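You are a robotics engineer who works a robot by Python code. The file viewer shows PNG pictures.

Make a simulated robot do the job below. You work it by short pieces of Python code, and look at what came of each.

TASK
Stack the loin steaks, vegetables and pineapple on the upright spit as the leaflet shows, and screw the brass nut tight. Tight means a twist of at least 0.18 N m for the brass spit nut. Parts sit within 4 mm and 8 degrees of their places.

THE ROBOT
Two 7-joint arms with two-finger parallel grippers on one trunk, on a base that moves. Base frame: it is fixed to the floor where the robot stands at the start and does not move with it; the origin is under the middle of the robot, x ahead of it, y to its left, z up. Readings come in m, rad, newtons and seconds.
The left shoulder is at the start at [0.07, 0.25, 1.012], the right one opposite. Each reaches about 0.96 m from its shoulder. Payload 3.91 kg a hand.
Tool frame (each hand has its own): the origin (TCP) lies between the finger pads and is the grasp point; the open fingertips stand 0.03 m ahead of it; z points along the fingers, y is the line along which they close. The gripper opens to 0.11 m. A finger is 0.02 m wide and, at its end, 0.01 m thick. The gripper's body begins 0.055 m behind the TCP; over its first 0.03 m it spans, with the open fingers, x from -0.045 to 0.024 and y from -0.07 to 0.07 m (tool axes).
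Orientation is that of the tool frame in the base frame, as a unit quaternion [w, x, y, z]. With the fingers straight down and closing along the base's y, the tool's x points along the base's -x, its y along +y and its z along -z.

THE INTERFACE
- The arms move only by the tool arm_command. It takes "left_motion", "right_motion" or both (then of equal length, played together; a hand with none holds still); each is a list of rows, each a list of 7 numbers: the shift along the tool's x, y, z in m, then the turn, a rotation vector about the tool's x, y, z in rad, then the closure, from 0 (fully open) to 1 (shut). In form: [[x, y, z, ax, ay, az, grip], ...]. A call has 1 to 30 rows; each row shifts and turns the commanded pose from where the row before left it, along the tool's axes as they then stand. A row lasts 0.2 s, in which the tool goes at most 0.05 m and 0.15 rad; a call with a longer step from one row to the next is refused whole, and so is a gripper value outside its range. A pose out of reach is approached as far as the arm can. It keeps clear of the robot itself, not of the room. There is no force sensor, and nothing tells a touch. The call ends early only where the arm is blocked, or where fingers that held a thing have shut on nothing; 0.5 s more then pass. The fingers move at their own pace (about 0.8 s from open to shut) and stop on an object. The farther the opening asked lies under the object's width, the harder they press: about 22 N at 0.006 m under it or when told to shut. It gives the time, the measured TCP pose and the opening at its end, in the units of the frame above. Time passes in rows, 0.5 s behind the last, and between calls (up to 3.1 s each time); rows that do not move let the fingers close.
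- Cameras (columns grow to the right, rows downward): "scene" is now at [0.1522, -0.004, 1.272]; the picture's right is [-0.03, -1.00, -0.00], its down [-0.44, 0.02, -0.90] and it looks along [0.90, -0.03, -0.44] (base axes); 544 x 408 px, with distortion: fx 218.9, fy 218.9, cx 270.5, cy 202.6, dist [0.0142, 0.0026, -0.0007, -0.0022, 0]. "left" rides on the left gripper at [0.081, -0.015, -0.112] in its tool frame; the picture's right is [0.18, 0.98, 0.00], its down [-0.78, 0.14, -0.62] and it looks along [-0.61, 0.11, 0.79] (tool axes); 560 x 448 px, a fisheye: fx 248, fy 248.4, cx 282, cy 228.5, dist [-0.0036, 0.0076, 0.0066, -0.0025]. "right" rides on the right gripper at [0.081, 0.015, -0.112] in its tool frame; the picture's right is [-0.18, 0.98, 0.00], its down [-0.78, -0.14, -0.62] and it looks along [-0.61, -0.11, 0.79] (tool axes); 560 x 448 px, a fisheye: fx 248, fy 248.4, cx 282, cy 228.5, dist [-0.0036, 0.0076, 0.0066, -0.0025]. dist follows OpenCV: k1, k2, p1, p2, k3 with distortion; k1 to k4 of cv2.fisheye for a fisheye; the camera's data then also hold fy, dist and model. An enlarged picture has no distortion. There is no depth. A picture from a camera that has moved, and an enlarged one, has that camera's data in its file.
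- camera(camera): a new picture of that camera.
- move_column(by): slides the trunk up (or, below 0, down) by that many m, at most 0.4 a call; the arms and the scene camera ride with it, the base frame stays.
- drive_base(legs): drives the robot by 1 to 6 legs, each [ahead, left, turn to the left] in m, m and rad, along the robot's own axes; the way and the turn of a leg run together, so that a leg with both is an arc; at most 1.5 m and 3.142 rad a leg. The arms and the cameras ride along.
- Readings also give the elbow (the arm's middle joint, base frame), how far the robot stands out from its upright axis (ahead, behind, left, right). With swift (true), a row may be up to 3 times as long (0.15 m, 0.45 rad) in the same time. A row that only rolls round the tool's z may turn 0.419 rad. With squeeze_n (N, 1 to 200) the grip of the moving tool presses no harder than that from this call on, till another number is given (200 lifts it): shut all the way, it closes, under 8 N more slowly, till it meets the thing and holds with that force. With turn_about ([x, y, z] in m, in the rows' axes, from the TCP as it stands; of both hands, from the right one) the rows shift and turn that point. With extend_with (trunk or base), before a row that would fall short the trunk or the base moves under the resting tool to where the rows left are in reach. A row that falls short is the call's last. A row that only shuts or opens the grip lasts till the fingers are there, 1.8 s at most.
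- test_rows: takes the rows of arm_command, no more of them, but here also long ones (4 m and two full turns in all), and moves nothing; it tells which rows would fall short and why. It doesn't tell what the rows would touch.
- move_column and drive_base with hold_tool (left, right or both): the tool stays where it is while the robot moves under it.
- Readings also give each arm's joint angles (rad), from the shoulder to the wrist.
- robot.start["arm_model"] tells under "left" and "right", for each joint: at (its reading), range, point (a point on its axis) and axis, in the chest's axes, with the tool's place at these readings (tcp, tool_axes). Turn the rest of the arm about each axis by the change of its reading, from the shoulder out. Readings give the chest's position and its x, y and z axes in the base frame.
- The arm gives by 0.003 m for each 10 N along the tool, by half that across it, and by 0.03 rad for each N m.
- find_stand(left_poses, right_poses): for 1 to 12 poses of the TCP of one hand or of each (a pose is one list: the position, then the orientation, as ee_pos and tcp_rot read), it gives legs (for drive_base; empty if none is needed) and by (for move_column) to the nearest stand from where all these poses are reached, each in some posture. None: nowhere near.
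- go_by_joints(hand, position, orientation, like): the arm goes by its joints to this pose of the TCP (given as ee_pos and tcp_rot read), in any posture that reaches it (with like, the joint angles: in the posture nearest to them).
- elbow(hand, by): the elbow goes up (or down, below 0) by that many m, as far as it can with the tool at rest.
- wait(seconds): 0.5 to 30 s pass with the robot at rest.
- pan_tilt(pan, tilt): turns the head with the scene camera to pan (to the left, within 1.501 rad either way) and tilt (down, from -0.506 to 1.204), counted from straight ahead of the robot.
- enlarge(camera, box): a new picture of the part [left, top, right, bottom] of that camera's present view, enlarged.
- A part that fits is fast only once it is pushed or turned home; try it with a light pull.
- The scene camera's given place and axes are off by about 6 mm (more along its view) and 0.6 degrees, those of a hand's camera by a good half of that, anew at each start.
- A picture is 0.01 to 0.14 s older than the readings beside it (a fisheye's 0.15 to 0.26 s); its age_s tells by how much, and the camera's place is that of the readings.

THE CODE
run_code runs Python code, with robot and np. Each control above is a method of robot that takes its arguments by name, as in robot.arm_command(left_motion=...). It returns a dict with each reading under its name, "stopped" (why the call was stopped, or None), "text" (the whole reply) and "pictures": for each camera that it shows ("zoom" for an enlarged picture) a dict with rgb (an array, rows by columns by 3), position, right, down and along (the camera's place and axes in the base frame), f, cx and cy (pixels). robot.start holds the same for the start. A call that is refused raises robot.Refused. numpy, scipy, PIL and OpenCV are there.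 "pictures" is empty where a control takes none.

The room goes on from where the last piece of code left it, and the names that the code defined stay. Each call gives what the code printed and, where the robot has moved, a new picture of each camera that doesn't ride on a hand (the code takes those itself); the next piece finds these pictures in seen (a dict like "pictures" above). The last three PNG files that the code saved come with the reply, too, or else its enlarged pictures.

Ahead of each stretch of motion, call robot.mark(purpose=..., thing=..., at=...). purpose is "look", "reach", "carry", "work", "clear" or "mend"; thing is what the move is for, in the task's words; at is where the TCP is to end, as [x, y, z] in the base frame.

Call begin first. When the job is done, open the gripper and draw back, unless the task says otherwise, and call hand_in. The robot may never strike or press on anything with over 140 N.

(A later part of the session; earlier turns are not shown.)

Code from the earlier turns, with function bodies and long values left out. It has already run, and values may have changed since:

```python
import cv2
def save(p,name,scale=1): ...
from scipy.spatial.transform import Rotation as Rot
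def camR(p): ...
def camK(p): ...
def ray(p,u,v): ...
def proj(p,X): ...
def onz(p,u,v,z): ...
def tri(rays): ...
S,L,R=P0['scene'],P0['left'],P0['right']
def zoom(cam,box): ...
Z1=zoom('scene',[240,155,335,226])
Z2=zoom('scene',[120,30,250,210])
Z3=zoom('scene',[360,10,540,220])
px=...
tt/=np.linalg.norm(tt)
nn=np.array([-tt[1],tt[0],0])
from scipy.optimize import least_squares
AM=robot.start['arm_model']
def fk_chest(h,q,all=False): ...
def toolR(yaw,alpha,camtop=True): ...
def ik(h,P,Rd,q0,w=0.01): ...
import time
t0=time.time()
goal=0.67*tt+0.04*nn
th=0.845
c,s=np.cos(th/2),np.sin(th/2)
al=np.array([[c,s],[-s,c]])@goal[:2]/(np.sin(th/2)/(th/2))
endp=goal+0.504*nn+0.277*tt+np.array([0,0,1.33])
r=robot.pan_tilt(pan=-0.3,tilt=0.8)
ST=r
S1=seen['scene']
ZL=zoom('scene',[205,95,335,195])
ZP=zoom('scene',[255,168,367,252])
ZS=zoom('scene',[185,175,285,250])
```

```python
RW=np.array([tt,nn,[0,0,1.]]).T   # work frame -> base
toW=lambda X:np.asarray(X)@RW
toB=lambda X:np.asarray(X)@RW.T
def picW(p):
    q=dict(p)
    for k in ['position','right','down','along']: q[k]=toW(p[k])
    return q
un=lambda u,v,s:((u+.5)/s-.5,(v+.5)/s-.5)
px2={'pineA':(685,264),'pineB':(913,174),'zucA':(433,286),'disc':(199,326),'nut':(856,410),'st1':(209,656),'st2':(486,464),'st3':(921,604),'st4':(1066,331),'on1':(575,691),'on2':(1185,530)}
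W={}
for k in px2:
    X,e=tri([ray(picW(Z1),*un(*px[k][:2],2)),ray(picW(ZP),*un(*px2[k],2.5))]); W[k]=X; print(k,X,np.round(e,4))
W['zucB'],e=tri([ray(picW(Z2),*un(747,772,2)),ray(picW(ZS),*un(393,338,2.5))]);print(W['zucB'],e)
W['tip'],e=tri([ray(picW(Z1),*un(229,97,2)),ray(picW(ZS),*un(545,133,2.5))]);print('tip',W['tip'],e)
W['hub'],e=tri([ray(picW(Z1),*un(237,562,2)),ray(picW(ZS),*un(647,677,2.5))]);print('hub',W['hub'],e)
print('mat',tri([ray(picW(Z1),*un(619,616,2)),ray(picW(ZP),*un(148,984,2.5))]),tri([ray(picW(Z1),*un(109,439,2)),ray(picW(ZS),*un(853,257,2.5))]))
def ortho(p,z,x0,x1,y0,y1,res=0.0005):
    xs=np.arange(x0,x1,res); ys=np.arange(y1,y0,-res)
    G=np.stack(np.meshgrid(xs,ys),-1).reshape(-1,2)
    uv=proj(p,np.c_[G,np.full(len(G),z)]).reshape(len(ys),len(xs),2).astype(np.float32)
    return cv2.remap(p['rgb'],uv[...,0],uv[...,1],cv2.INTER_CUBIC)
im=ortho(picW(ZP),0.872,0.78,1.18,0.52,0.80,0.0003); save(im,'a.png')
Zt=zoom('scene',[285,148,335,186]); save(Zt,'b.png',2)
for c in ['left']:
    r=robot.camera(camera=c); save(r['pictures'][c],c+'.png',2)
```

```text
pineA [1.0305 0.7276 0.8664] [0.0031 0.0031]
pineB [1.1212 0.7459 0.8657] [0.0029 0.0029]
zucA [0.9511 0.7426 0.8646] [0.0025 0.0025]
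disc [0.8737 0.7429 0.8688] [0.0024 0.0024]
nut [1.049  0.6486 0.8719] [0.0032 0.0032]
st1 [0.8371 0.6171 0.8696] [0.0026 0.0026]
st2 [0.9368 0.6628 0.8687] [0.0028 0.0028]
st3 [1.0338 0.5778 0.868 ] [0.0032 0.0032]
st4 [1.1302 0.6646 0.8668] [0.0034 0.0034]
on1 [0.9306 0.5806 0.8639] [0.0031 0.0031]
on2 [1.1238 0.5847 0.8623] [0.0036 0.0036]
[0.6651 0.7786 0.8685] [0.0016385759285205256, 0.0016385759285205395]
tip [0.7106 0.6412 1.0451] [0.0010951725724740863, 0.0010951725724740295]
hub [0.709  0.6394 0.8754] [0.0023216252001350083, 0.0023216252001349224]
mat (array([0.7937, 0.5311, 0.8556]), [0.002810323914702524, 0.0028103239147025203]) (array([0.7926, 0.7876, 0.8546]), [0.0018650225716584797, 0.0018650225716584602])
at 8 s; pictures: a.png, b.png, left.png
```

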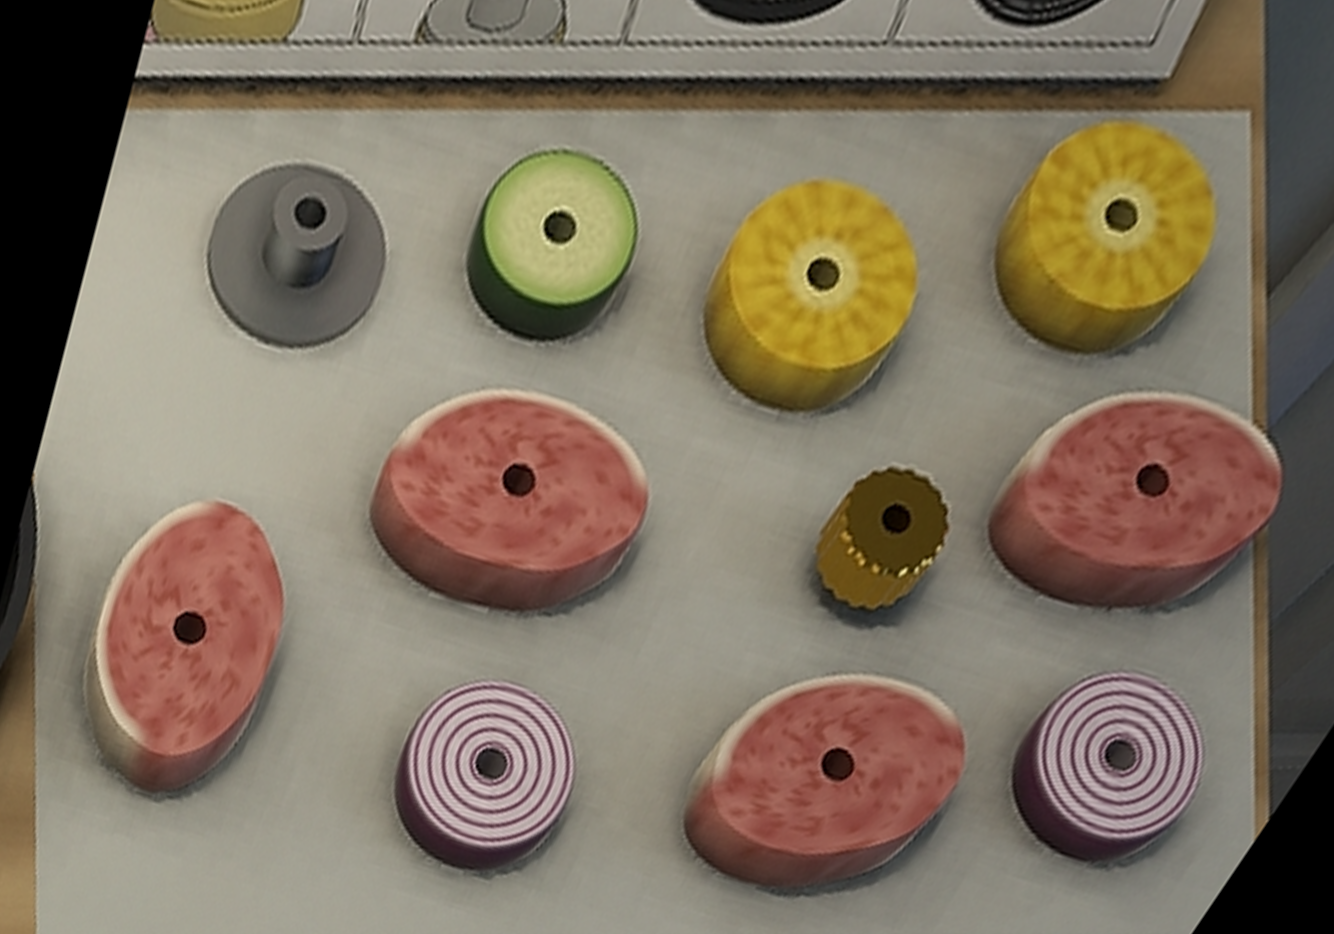

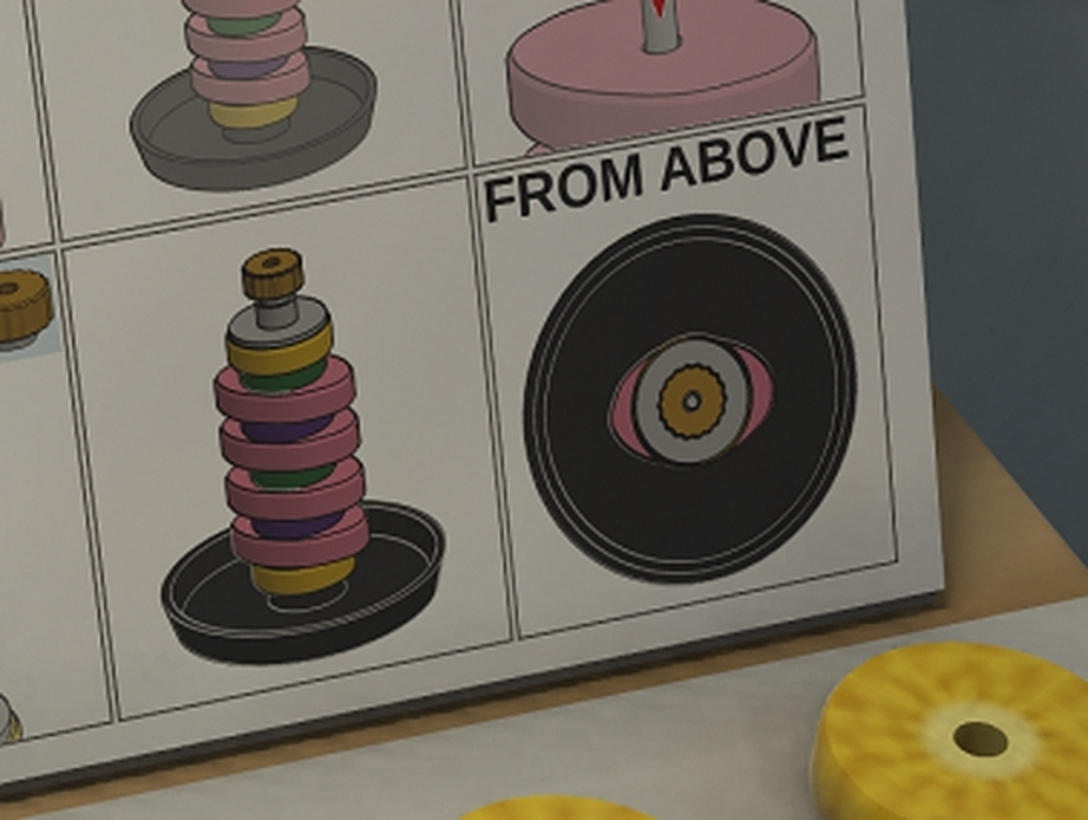

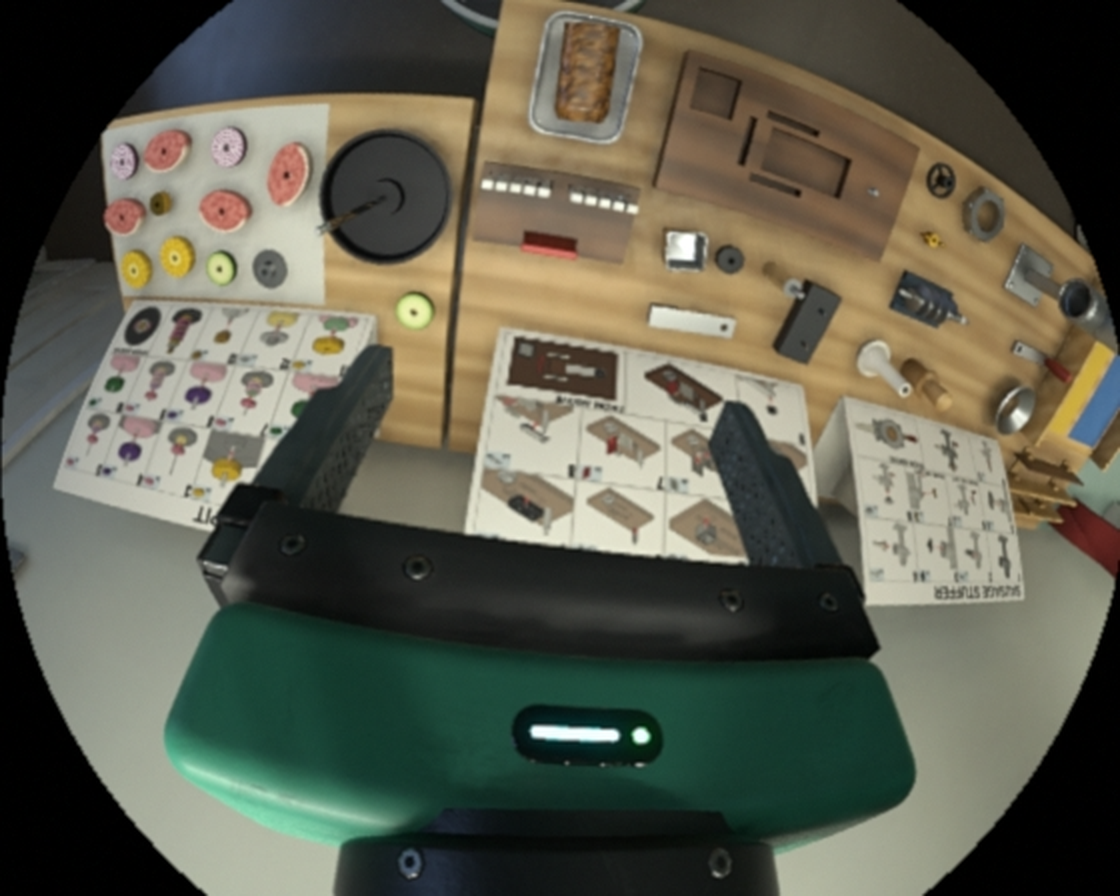

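```python
R1=robot.camera(camera='right')['pictures']['right']
L1=robot.camera(camera='left')['pictures']['left']
uv=proj(picW(R1),np.array(list(W.values())));print(uv.min(0),uv.max(0))
ZR=zoom('right',[*(uv.min(0)-18),*(uv.max(0)+18)]);save(ZR,'a.png',2.5)
ZLf=zoom('left',[45,50,235,175]);save(ZLf,'b.png',2.5)
save(R1,'c.png',2)
print({k:v for k,v in ZR.items() if k!='rgb'});print({k:v for k,v in R1.items() if k!='rgb'})
```

```text
[212.6389 113.2653] [417.9905 188.5088]
{'position': array([ 1.0053, -0.2714,  1.4403]), 'right': array([-0.6153,  0.7883,  0.0002]), 'down': array([0.623 , 0.4863, 0.6127]), 'along': array([ 0.4829,  0.377 , -0.7904]), 'f': 459.3, 'cx': 188.3, 'cy': 460.8, 'age_s': 0.175}
{'position': array([ 1.0053, -0.2714,  1.4403]), 'right': array([-0.6153,  0.7883,  0.0002]), 'down': array([0.623 , 0.4863, 0.6127]), 'along': array([ 0.4829,  0.377 , -0.7904]), 'f': 248.0, 'cx': 282.0, 'cy': 228.5, 'fy': 248.4, 'dist': array([-0.0036,  0.0076,  0.0066, -0.0025]), 'model': 'fisheye', 'age_s': 0.175}
at 8 s; pictures: a.png, b.png, c.png
```

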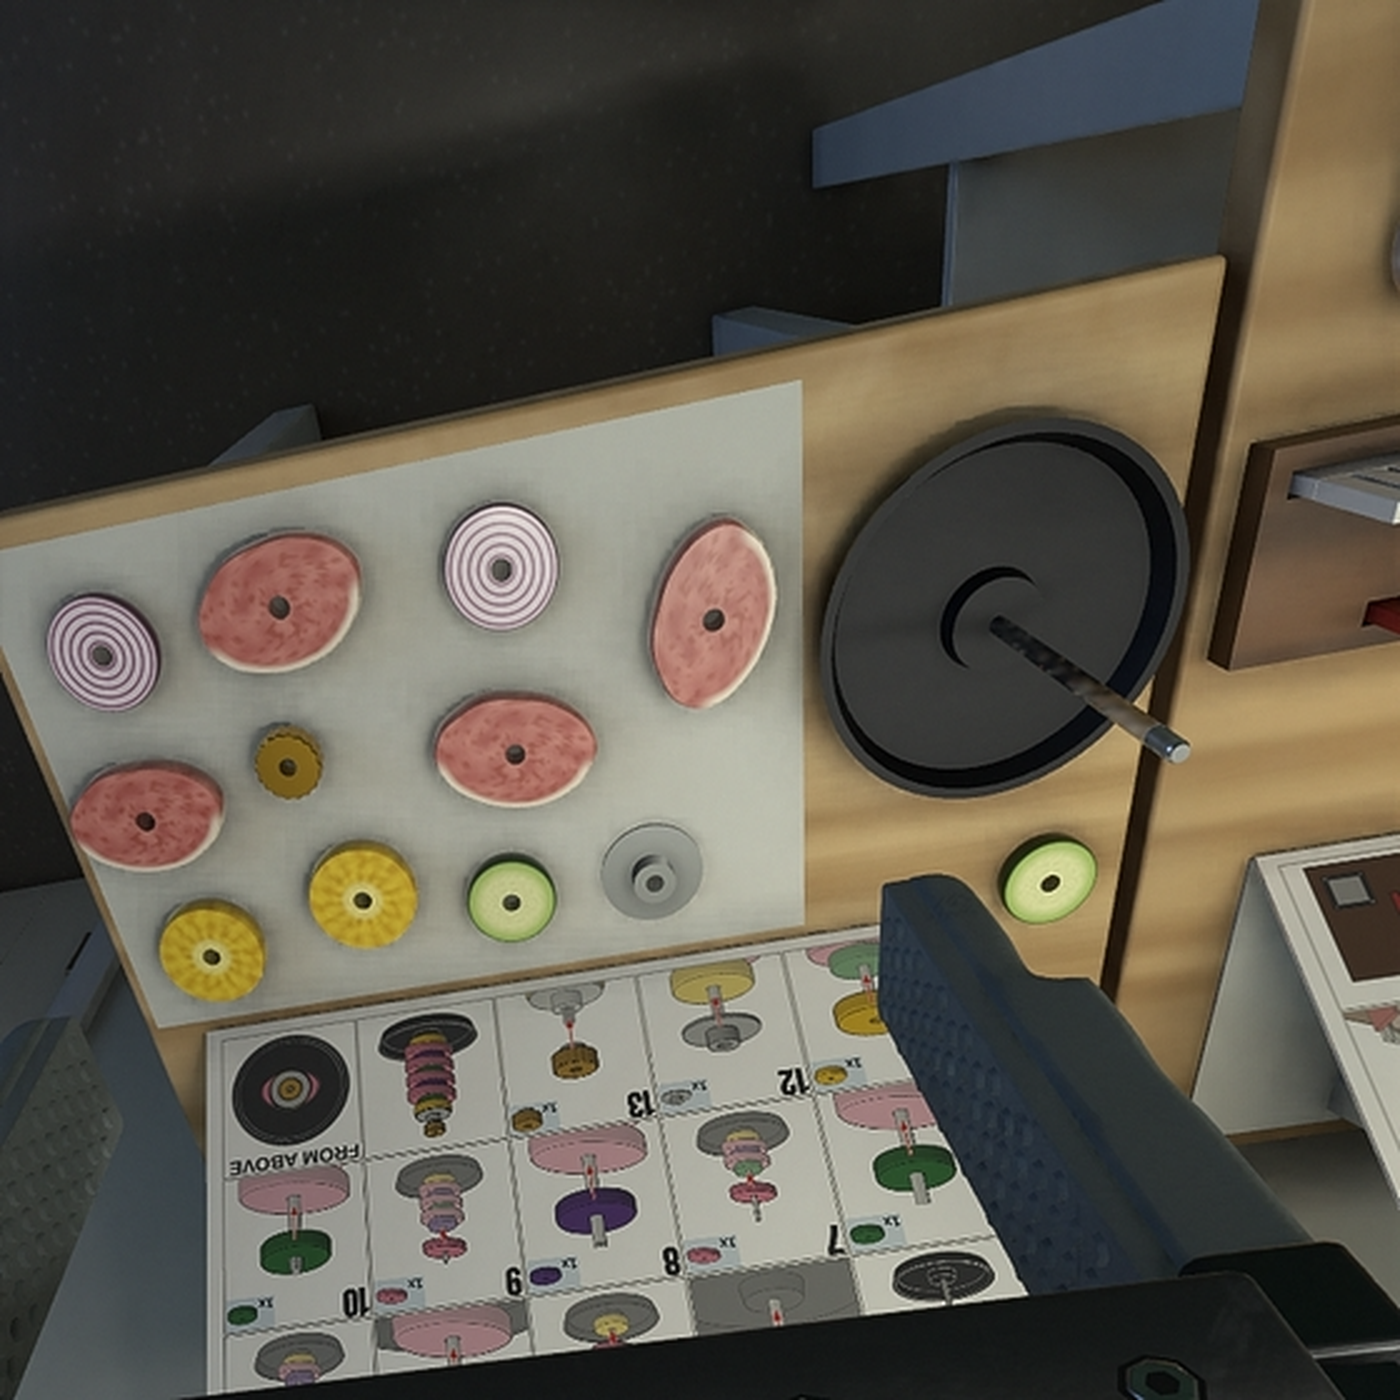

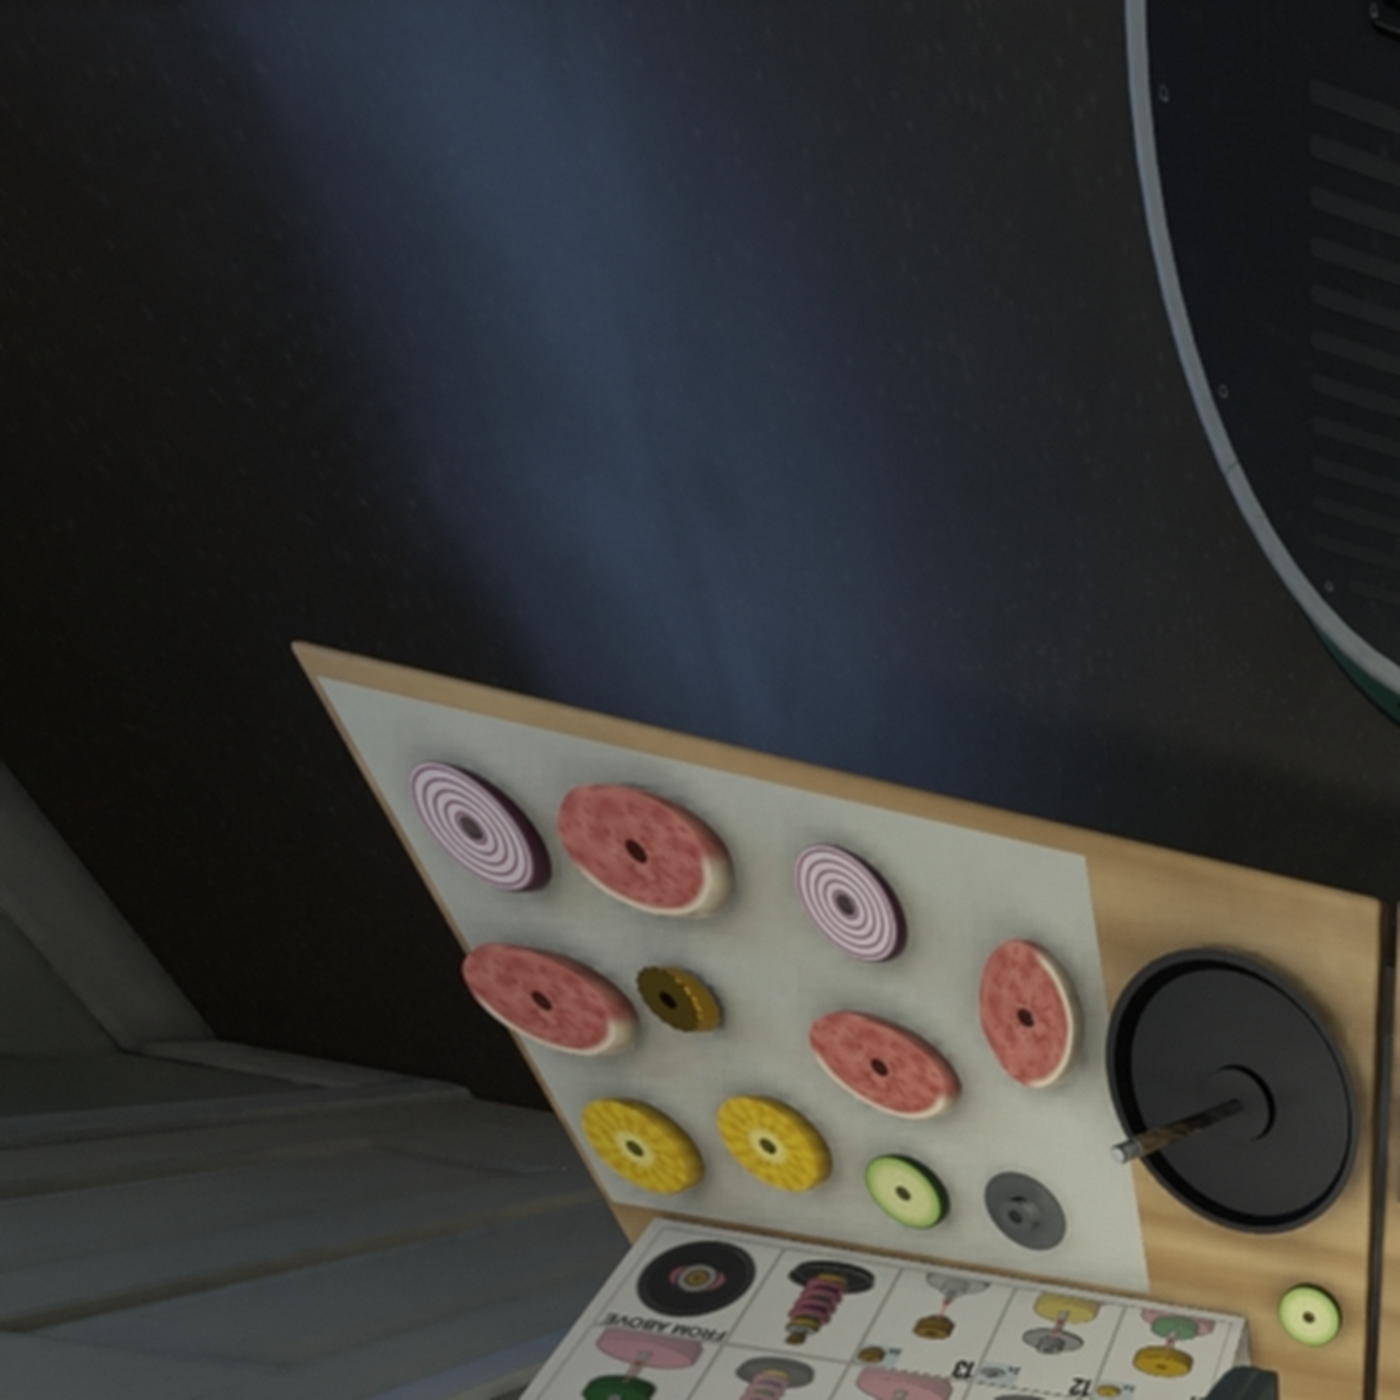

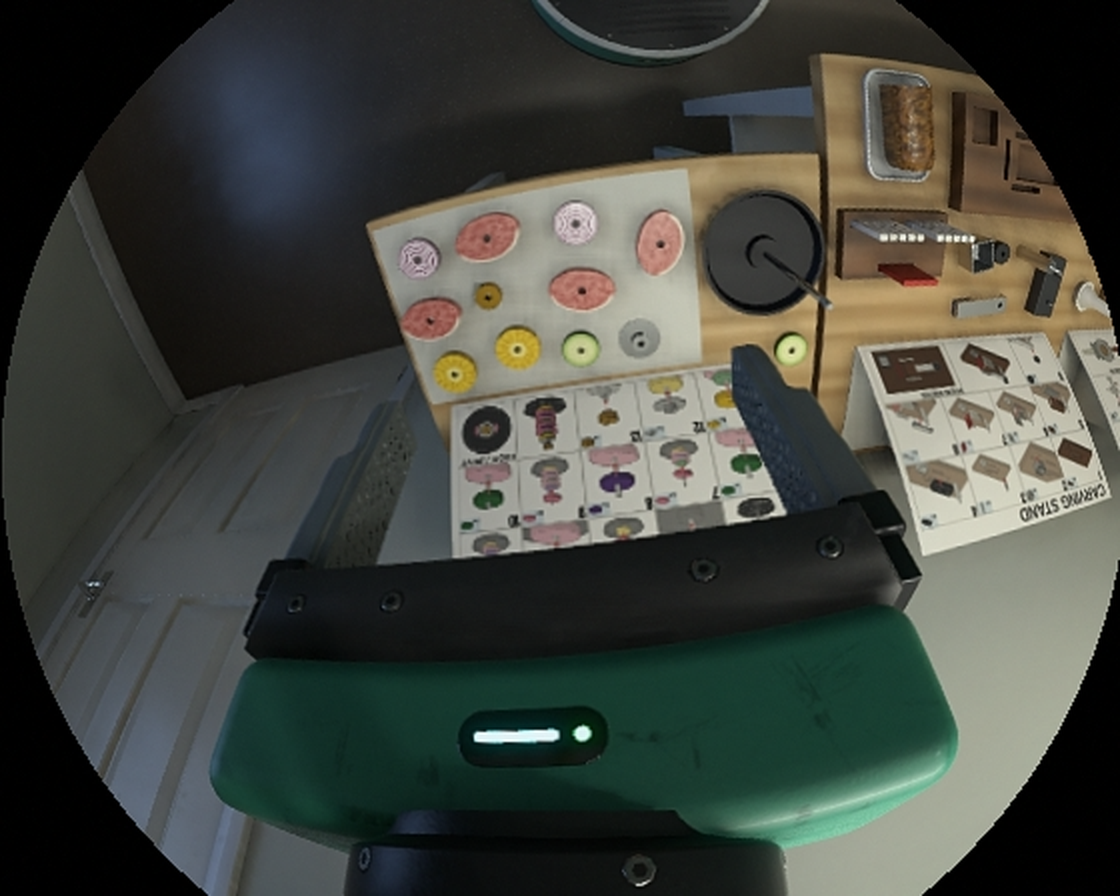

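```python
OBS=[]  # (cam, stop, picW, name, uv, sigma px)
def addobs(cam,stop,p,d,s=1,sig=0.5,isW=False):
    pw=p if isW else picW(p)
    pw={k:v for k,v in pw.items() if k!='rgb'}
    for k,uv in d.items(): OBS.append((cam,stop,pw,k,np.array(un(uv[0],uv[1],s)),sig))
addobs('scene','s0',Z1,{**{k:v[:2] for k,v in px.items() if k!='hub'},'tip':(229,97),'m1':(619,616),'m2':(109,439)},2)
addobs('scene','s0',Z2,{'zucB':(747,772)},2)
addobs('scene','s1',ZP,{**px2,'m1':(148,984),'m3':(975,96)},2.5)
addobs('scene','s1',ZS,{'zucB':(393,338),'tip':(545,133),'m2':(853,257),'m1':(1116,1008)},2.5)
addobs('right','r1',ZR,{'on2':(102,655),'st3':(279,607),'on1':(501,569),'st1':(713,620),'nut':(288,767),'st2':(515,754),'st4':(145,821),'pineA':(362,900),'pineB':(211,957),'zucA':(512,902),'disc':(654,882),'zucB':(1050,883),'tip':(1180,752),'m1':(801,380),'m2':(804,923),'m3':(159,1028)},2.5)
addobs('left','l1',ZLf,{'on2':(470,828),'st3':(636,850),'on1':(846,903),'st1':(1025,1017),'nut':(668,999),'st2':(880,1066),'st4':(541,1000),'pineA':(767,1146),'pineB':(634,1148),'zucA':(903,1193),'disc':(1016,1216),'zucB':(1308,1317),'tip':(1119,1154),'m1':(1085,857),'m2':(1149,1290),'m3':(610,1199)},2.5)
def pose(r,h='right'):
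    q=r[h+'_tcp_rot']; return toW(r[h+'_ee_pos']), RW.T@Rot.from_quat([q[1],q[2],q[3],q[0]]).as_matrix()
print(robot.start['right_tcp_rot'],ST['right_tcp_rot'],ST['right_ee_pos'])
TOBS=[] # tool-fixed screws: (cam, stop, pic, pose, idx(y sign order -y1,-y2,+y2,+y1), uv)
def addt(cam,stop,p,ps,uvs,s,sig=0.6,isW=False):
    pw={k:v for k,v in (p if isW else picW(p)).items() if k!='rgb'}
    for i,uv in enumerate(uvs):
        if uv is not None: TOBS.append((cam,stop,pw,ps,i,np.array(un(*uv,s)),sig))
addt('scene','s0',Z2,pose(robot.start,'left'),[(611,554),(557,555),(426,555),(371,556)],2)
addt('scene','s0',Z3,pose(robot.start,'right'),[(774,561),(723,561),(598,561),(546,562)],2)
addt('left',None,L,pose(robot.start,'left'),[(292,545),(417,567),(732,600),(828,602)],2,1.5)
addt('right',None,R,pose(robot.start,'right'),[(296,604),(391,601),(704,569),(830,547)],2,1.5)
CAL={c:np.zeros(6) for c in ['scene','left','right']}
def adj(p,e):
    q=dict(p); Rc=camR(p); q['position']=p['position']+Rc@e[:3]
    Rn=Rc@Rot.from_rotvec(e[3:]).as_matrix(); q['right'],q['down'],q['along']=Rn.T
    return q
PT=dict(W); PT.pop('hub'); PT.update(m1=np.array([.794,.531,.853]),m2=np.array([.793,.787,.853]),m3=np.array([1.17,.787,.853]))
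SCR=np.array([.015,.055,.03,-.066]); SE={}
def bundle(verbose=True):
    global SCR
    names=sorted({o[3] for o in OBS}); stops=sorted({o[1] for o in OBS}|{o[1] for o in TOBS if o[1]}); cams=list(CAL)
    x0=np.r_[np.concatenate([CAL[c] for c in cams]),SCR,np.concatenate([SE.get(s,np.zeros(6)) for s in stops]),np.concatenate([PT[n] for n in names])]
    groups={}
    for o in OBS: groups.setdefault(id(o[2]),[]).append(o)
    tg={}
    for o in TOBS: tg.setdefault(id(o[2]),[]).append(o)
    def unpack(x):
        return dict(zip(cams,x[:18].reshape(3,6))),x[18:22],dict(zip(stops,x[22:22+6*len(stops)].reshape(-1,6))),dict(zip(names,x[22+6*len(stops):].reshape(-1,3)))
    def f(x,rep=False):
        C,sc,E,P=unpack(x); res=[]
        for g in groups.values():
            p=adj(g[0][2],C[g[0][0]]+E[g[0][1]])
            d=proj(p,[P[o[3]] for o in g])-np.array([o[4] for o in g])
            if rep: print(g[0][1],len(g),'rms',np.sqrt((d**2).mean()).round(2),'worst',g[np.abs(d).max(1).argmax()][3],np.abs(d).max().round(2),(E[g[0][1]]*1000).round(2))
            res.append((d/g[0][5]).ravel())
        T=np.array([[sc[0],y,sc[3]] for y in (-sc[1],-sc[2],sc[2],sc[1])])
        for g in tg.values():
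            p=adj(g[0][2],C[g[0][0]]+(E[g[0][1]] if g[0][1] else 0)); ps=g[0][3]
            d=proj(p,[ps[0]+ps[1]@T[o[4]] for o in g])-np.array([o[5] for o in g])
            if rep: print('screws',g[0][0],np.abs(d).max().round(2))
            res.append((d/g[0][6]).ravel())
        for c in cams: res.append(C[c]/(np.array([.005,.005,.008,.008,.008,.008])*(1 if c=='scene' else .55)))
        for s in stops: res.append(E[s]/np.array([.0003]*3+[.0006]*3))
        for grp in (['m1','m2','m3'],['st1','st2','st3','st4'],['on1','on2'],['pineA','pineB'],['zucA','zucB']):
            res.append(np.diff([P[n][2] for n in grp])/.0004)
        return np.concatenate(res)
    s=least_squares(f,x0,x_scale=0.001,loss='soft_l1',f_scale=2,max_nfev=15)
    C,SCR,E,P=unpack(s.x); CAL.update(C); SE.update(E); PT.update(P)
    if verbose:
        f(s.x,True)
        for c in cams: print(c,(CAL[c]*1000).round(1))
        print(SCR)
        for n in names: print(n,PT[n])
bundle()
```

```text
[-0.001, 0.0, 1.0, 0.001] [-0.001, -0.409, 0.912, 0.0] [1.07, -0.2226, 1.3292]
s0 14 rms 0.72 worst tip 2.24 [ 3.29 -0.    0.03 -0.16  0.09  0.46]
s0 1 rms 1.04 worst zucB 1.38 [ 3.29 -0.    0.03 -0.16  0.09  0.46]
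s1 13 rms 0.3 worst m3 0.94 [-0.46  0.02  0.11  0.47 -0.93 -0.69]
s1 4 rms 0.34 worst tip 0.5 [-0.46  0.02  0.11  0.47 -0.93 -0.69]
r1 16 rms 0.41 worst tip 1.07 [-0.02 -0.17  0.41  0.08 -0.1  -0.46]
l1 16 rms 0.54 worst m1 1.71 [-2.68 -0.02 -0.03  0.16  2.57 -0.13]
screws scene 7.56
screws scene 0.51
screws left 1.29
screws right 2.19
scene [12.1 -2.5 10.  -1.2 -5.7 -1.6]
left [ 0.6 -2.7  5.5 -1.  11.6 -0.2]
right [-0.7 -1.5  8.  -0.6  8.7 -3.5]
[ 0.0208  0.0443  0.0243 -0.061 ]
disc [0.8802 0.7387 0.8701]
m1 [0.8026 0.5303 0.8558]
m2 [0.8001 0.7833 0.8557]
m3 [1.1716 0.7849 0.8554]
nut [1.0526 0.6453 0.8737]
on1 [0.937  0.5784 0.8649]
on2 [1.126  0.5824 0.8645]
pineA [1.0342 0.7231 0.8681]
pineB [1.1228 0.7411 0.868 ]
st1 [0.845  0.6146 0.8705]
st2 [0.9426 0.6594 0.8702]
st3 [1.038  0.5755 0.8697]
st4 [1.1317 0.6607 0.8694]
tip [0.72   0.6377 1.0454]
zucA [0.9559 0.7379 0.8667]
zucB [0.6742 0.7772 0.8669]
at 8 s; pictures: none, as the robot has not moved
```

```python
for nm,(s_,l_,r_,st) in {'start':(S,L,R,robot.start),'now':(S1,L1,R1,ST)}.items():
    print(nm,np.linalg.norm(l_['position']-r_['position']),np.linalg.norm(np.array(st['left_ee_pos'])-st['right_ee_pos']),camR(r_).T@(l_['position']-r_['position']),Rot.from_matrix(camR(r_).T@camR(l_)).as_rotvec())
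    for h,p in (('left',l_),('right',r_)):
        P_,R_=pose(st,h); pw=picW(p)
        print('  ',h,R_.T@(pw['position']-P_),Rot.from_matrix(R_.T@camR(pw)).as_rotvec())
print(robot.camera(camera='right').keys())
print({k:v for k,v in ZLf.items() if k!='rgb'})
print({k:v for k,v in Z2.items() if k!='rgb'})
for h in ['left','right']:
    P_,R_=pose(robot.start,h)
    print(h,[ (R_.T@(np.array(o)+d*((P_+R_[:,0]*0.02-o)@R_[:,0])/(d@R_[:,0])-P_)).round(4) for o,d in [ray(t[2],*t[5]) for t in TOBS if t[0]=='scene' and np.allclose(t[3][0],P_)]])
    print(h,[ (R_.T@(np.array(o)+d*((P_+R_[:,0]*0.02-o)@R_[:,0])/(d@R_[:,0])-P_)).round(4) for o,d in [ray(t[2],*t[5]) for t in TOBS if t[0]==h]])
```

```text
start 0.4006452545581939 0.42908429241816815 [ 0.4005 -0.002   0.0126] [ 0.0014  0.2222 -0.2821]
   left [ 0.0794 -0.0147 -0.1111] [-0.5526 -0.4596  1.3374]
   right [ 0.0812  0.0146 -0.1112] [-0.483  -0.5803  1.6763]
now 0.3974109459992264 0.4294164528752945 [ 0.3972 -0.0053  0.011 ] [-0.0001  0.2216 -0.2837]
   left [ 0.081  -0.0161 -0.1115] [-0.5479 -0.4592  1.3364]
   right [ 0.0797  0.0159 -0.1109] [-0.4807 -0.5769  1.6796]
dict_keys(['stopped', 'text', 'taken', 'pictures'])
{'position': array([0.7629, 0.0433, 1.4284]), 'right': array([-0.8535,  0.521 ,  0.0014]), 'down': array([0.4124, 0.6739, 0.613 ]), 'along': array([ 0.3184,  0.5238, -0.7901]), 'f': 287.2, 'cx': 615.8, 'cy': 615.8, 'age_s': 0.253}
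{'position': array([ 0.1522, -0.004 ,  1.272 ]), 'right': array([-0.0336, -0.9994, -0.0004]), 'down': array([-0.4368,  0.0151, -0.8994]), 'along': array([ 0.8989, -0.0301, -0.4371]), 'f': 503.8, 'cx': 466.1, 'cy': 392.5, 'age_s': 0.036}
left [array([ 0.02  , -0.0341, -0.0613]), array([ 0.02  , -0.0127, -0.0611]), array([ 0.02  ,  0.0388, -0.0616]), array([ 0.02  ,  0.0604, -0.0613])]
left [array([ 0.02  , -0.0469, -0.0657]), array([ 0.02  , -0.0263, -0.0656]), array([ 0.02  ,  0.024 , -0.0657]), array([ 0.02  ,  0.0445, -0.0654])]
right [array([ 0.02  , -0.0418, -0.0606]), array([ 0.02  , -0.0209, -0.0607]), array([ 0.02  ,  0.0298, -0.061 ]), array([ 0.02  ,  0.0507, -0.0608])]
right [array([ 0.02  , -0.0474, -0.0647]), array([ 0.02  , -0.0264, -0.0646]), array([ 0.02  ,  0.0253, -0.0645]), array([ 0.02  ,  0.0465, -0.0646])]
at 8 s; pictures: none, as the robot has not moved
```

```python
F1=zoom('right',[345,160,425,240]);save(F1,'a.png',2)
F2=zoom('right',[145,185,225,265]);save(F2,'b.png',2)
F3=zoom('scene',[295,0,415,100]);save(F3,'c.png',2.5)
```

```text
at 8 s; pictures: a.png, b.png, c.png
```

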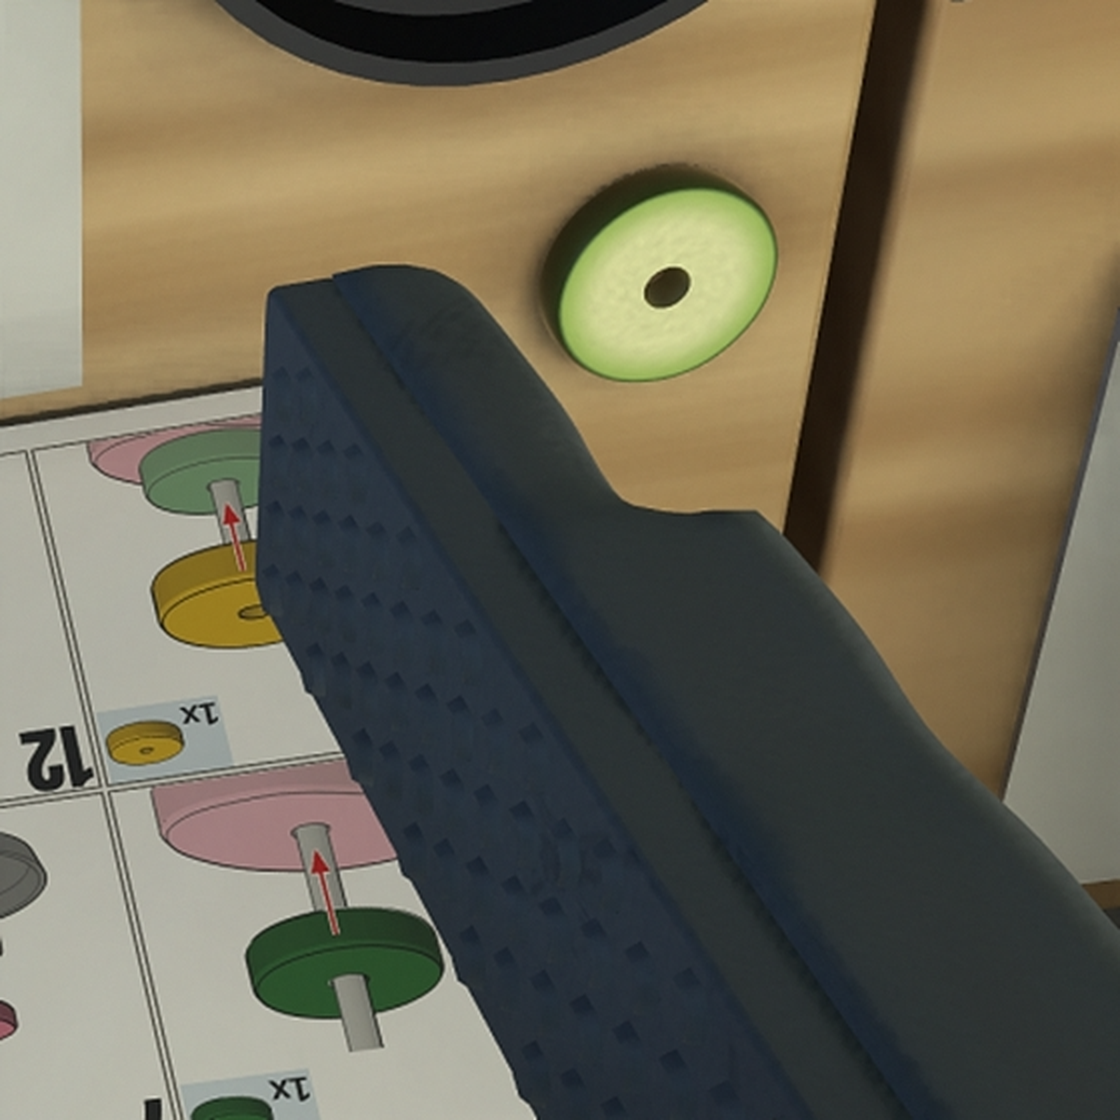

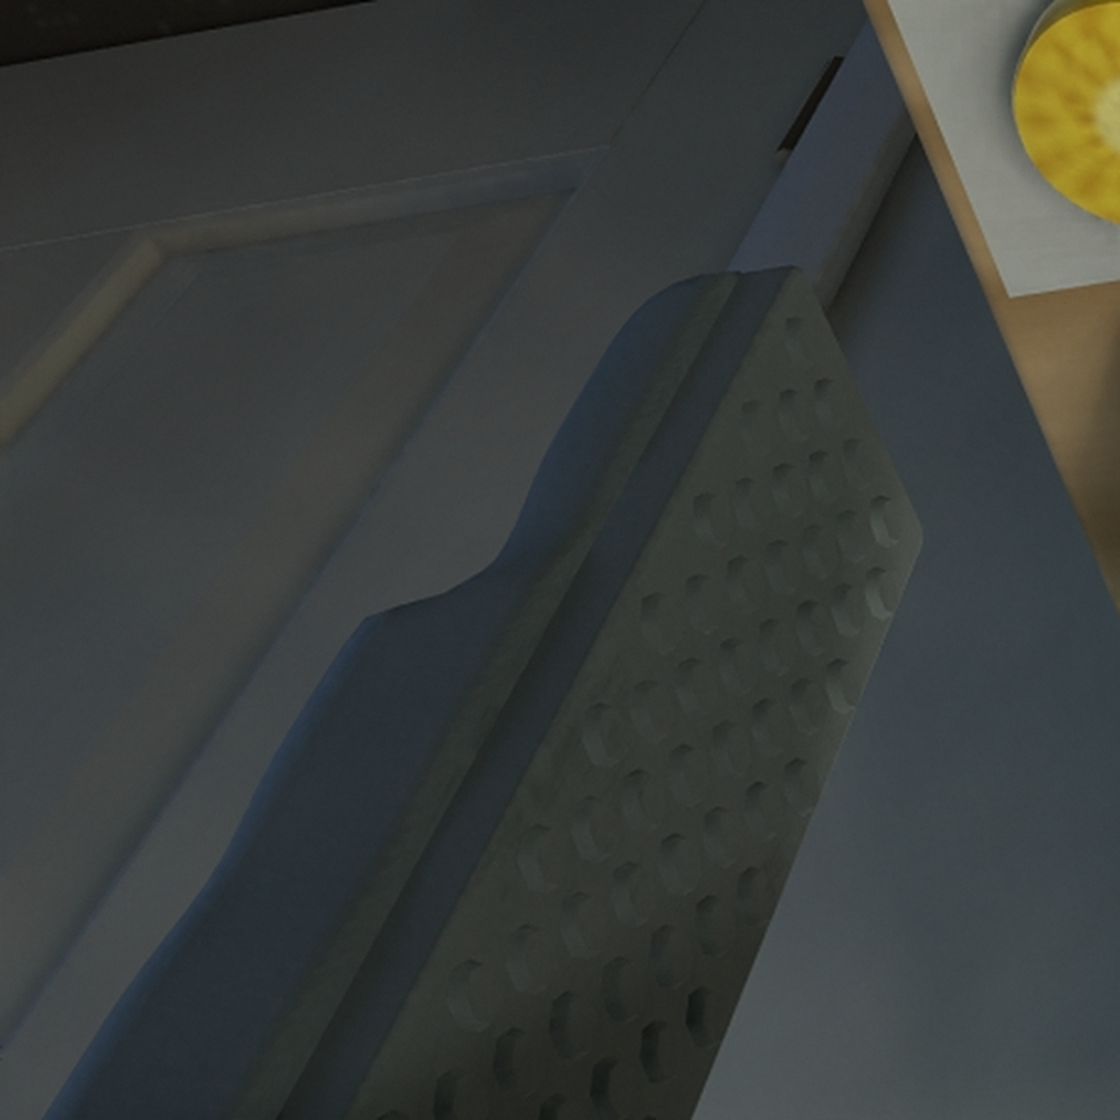

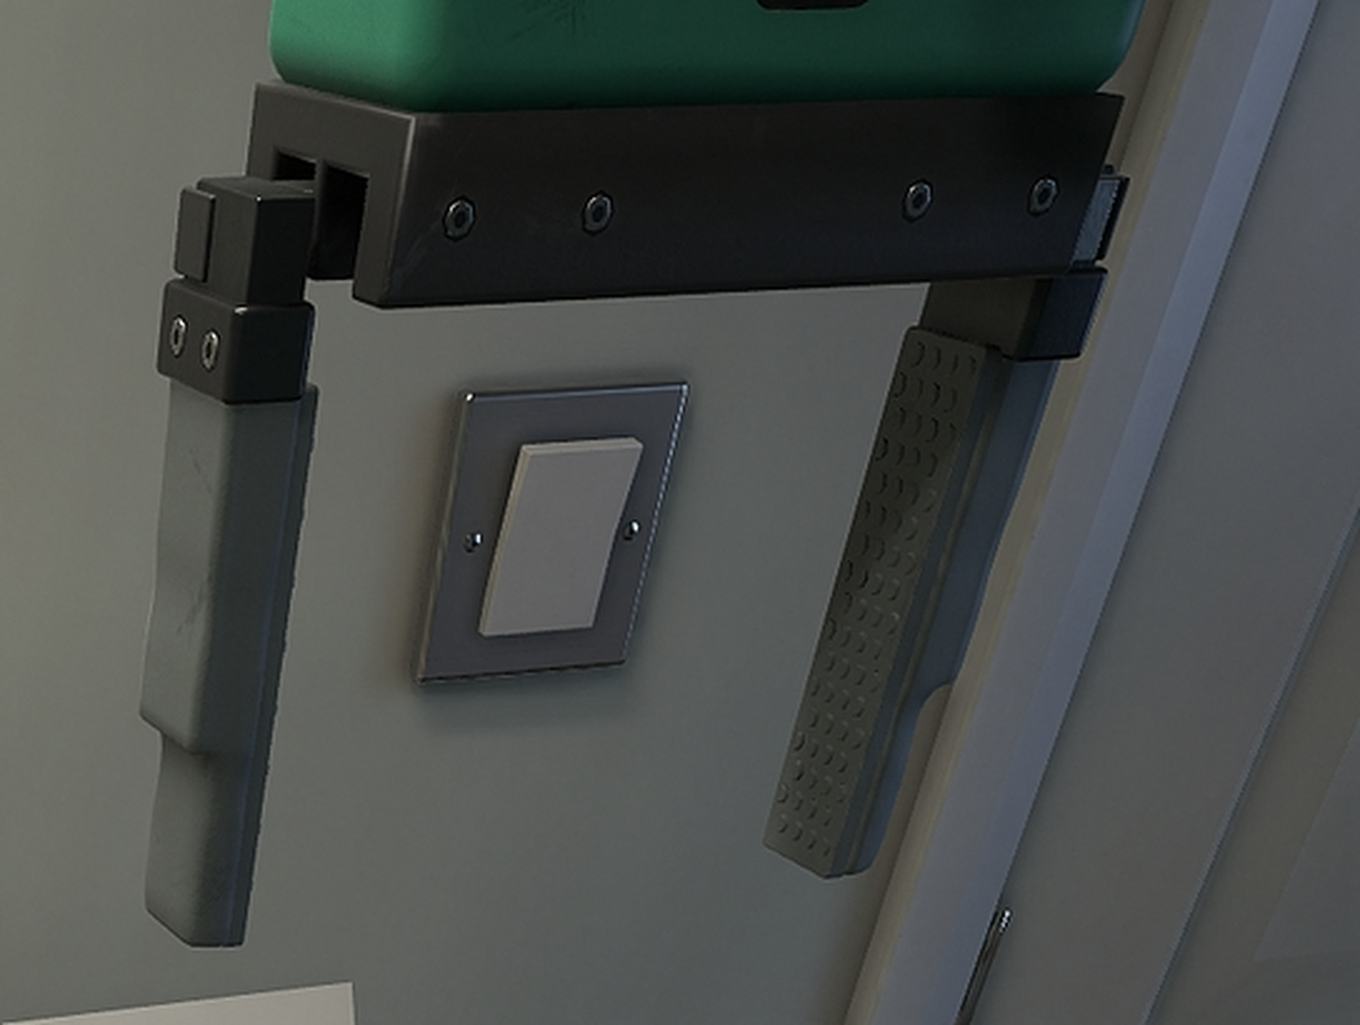

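```python
def orth(M):
    u,_,vt=np.linalg.svd(M); return u@vt
MNT={'right':(np.array([.081,.015,-.112]),orth(np.array([[-.178,.984,0],[-.776,-.140,-.615],[-.605,-.109,.788]]).T)),
     'left':(np.array([.081,-.015,-.112]),orth(np.array([[.178,.984,0],[-.776,.140,-.615],[-.605,.109,.788]]).T))}
def picT(p,h='right'):
    q=dict(p); q['position']=MNT[h][0]; q['right'],q['down'],q['along']=MNT[h][1].T; return q
I0=(np.zeros(3),np.eye(3))
TOBS=[]
def addt(cam,stop,p,ps,uvs,s,sig=0.6,key=None):
    pw={k:v for k,v in (picT(p,cam) if stop is None else picW(p)).items() if k!='rgb'}
    TOBS.append((cam,stop,pw,ps,list(uvs),np.array([un(*uv,s) for uv in uvs.values()]),sig,key))
# 0-3 screws (-y..+y); 4:(+x,+y) 5:(-x,+y) 6:(+x,-y) 7:(-x,-y) pad tip corners, fully open
addt('scene','s0',Z2,pose(robot.start,'left'),dict(enumerate([(611,554),(557,555),(426,555),(371,556)])),2,key='tl0')
addt('scene','s0',Z3,pose(robot.start,'right'),dict(enumerate([(774,561),(723,561),(598,561),(546,562)])),2,key='tr0')
addt('scene','s1',F3,pose(ST,'right'),{0:(1043,194),1:(917,200),2:(598,213),3:(459,218),6:(826,878),7:(763,844),4:(244,945)},2.5,key='tr1')
addt('left',None,L,I0,dict(enumerate([(292,545),(417,567),(732,600),(828,602)])),2,1.0)
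addt('right',None,R,I0,dict(enumerate([(296,604),(391,601),(704,569),(830,547)])),2,1.0)
addt('right',None,F1,I0,{4:(268,289),5:(256,584)},2,2.5)
addt('right',None,F2,I0,{6:(800,266),7:(924,535)},2,2.5)
SCR=np.array([.02,.046,.025,-.062,.0095]); SE={}
def bundle(verbose=True,pts=True):
    global SCR
    names=sorted({o[3] for o in OBS}); stops=sorted({o[1] for o in OBS}|{o[1] for o in TOBS if o[1]}|{o[7] for o in TOBS if o[7]}); cams=list(CAL)
    x0=np.r_[np.concatenate([CAL[c] for c in cams]),SCR,np.concatenate([SE.get(s,np.zeros(6)) for s in stops]),np.concatenate([PT[n] for n in names])]
    groups={}
    for o in OBS: groups.setdefault(id(o[2]),[]).append(o)
    def unpack(x):
        return dict(zip(cams,x[:18].reshape(3,6))),x[18:23],dict(zip(stops,x[23:23+6*len(stops)].reshape(-1,6))),dict(zip(names,x[23+6*len(stops):].reshape(-1,3)))
    def f(x,rep=False):
        C,sc,E,P=unpack(x); res=[]
        for g in groups.values():
            p=adj(g[0][2],C[g[0][0]]+E[g[0][1]])
            d=proj(p,[P[o[3]] for o in g])-np.array([o[4] for o in g])
            if rep: print(g[0][1],len(g),'rms',np.sqrt((d**2).mean()).round(2),'worst',g[np.abs(d).max(1).argmax()][3],np.abs(d).max().round(2),(E[g[0][1]]*1000).round(1))
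            res.append((d/g[0][5]).ravel())
        T=np.array([[sc[0],y,sc[3]] for y in (-sc[1],-sc[2],sc[2],sc[1])]+[[a*sc[4],b*.055,.03] for b in (1,-1) for a in (1,-1)])
        for o in TOBS:
            p=adj(o[2],C[o[0]]+(E[o[1]] if o[1] else 0)); ps=o[3]
            X=T[o[4]]
            if o[7]: X=Rot.from_rotvec(E[o[7]][3:]).apply(X)+E[o[7]][:3]
            d=proj(p,ps[0]+X@ps[1].T)-o[5]
            if rep: print('tool',o[0],np.abs(d).max().round(2),(E[o[7]]*1000).round(1) if o[7] else '')
            res.append((d/o[6]).ravel())
        for c in cams: res.append(C[c]/(np.array([.005,.005,.008,.008,.008,.008])*(1 if c=='scene' else .55)))
        for s in stops: res.append(E[s]/np.array([.001]*3+[.002]*3))
        for grp in (['m1','m2','m3'],['st1','st2','st3','st4'],['on1','on2'],['pineA','pineB'],['zucA','zucB']):
            res.append(np.diff([P[n][2] for n in grp])/.0003)
        return np.concatenate(res)
    s=least_squares(f,x0,x_scale=0.001,loss='soft_l1',f_scale=3,max_nfev=15)
    C,SCR,E,P=unpack(s.x); CAL.update(C); SE.update(E); PT.update(P)
    if verbose:
        f(s.x,True)
        for c in cams: print(c,(CAL[c]*1000).round(1))
        print(SCR)
    if pts:
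        for n in names: print(n,PT[n])
bundle()
```

```text
s0 14 rms 0.23 worst m1 0.48 [ 0.  -0.4 -0.8 -0.2  2.   1.1]
s0 1 rms 0.34 worst zucB 0.38 [ 0.  -0.4 -0.8 -0.2  2.   1.1]
s1 13 rms 0.18 worst m3 0.46 [-0.1  0.4  0.7  0.9  0.2 -1.2]
s1 4 rms 0.26 worst tip 0.41 [-0.1  0.4  0.7  0.9  0.2 -1.2]
r1 16 rms 0.26 worst m3 0.67 [ 0.   0.7  1.8 -1.6  1.9 -1.4]
l1 16 rms 0.29 worst m1 0.71 [ 0.6  0.9 -0.8  0.   0.7 -0.9]
tool scene 0.97 [ 1.   0.1  0.3 -0.3 -0.2 -0.4]
tool scene 0.28 [-0.6  1.   0.5  0.1  0.1  0.1]
tool scene 0.51 [-0.   2.4  2.6 -1.2  0.7 -0.4]
tool left 0.5 
tool right 1.28 
tool right 3.04 
tool right 3.57 
scene [ 7.9 -1.7  5.7  0.9  1.  -1.8]
left [ 0.9 -2.5  2.2 -0.   9.8 -1.6]
right [-1.2 -3.   2.4 -1.3  2.8 -2.5]
[ 0.0232  0.0453  0.0248 -0.0635  0.0095]
disc [0.8826 0.7379 0.8715]
m1 [0.8038 0.529  0.8569]
m2 [0.8024 0.7829 0.8569]
m3 [1.1763 0.7843 0.8568]
nut [1.0553 0.6434 0.8759]
on1 [0.9389 0.5766 0.8669]
on2 [1.1291 0.58   0.8668]
pineA [1.037  0.7214 0.8705]
pineB [1.1263 0.7393 0.8705]
st1 [0.8466 0.6134 0.872 ]
st2 [0.9449 0.6581 0.8719]
st3 [1.0405 0.5734 0.8718]
st4 [1.135  0.6587 0.8717]
tip [0.7203 0.6369 1.0466]
zucA [0.9586 0.737  0.8684]
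zucB [0.6762 0.7763 0.8684]
at 8 s; pictures: none, as the robot has not moved
```

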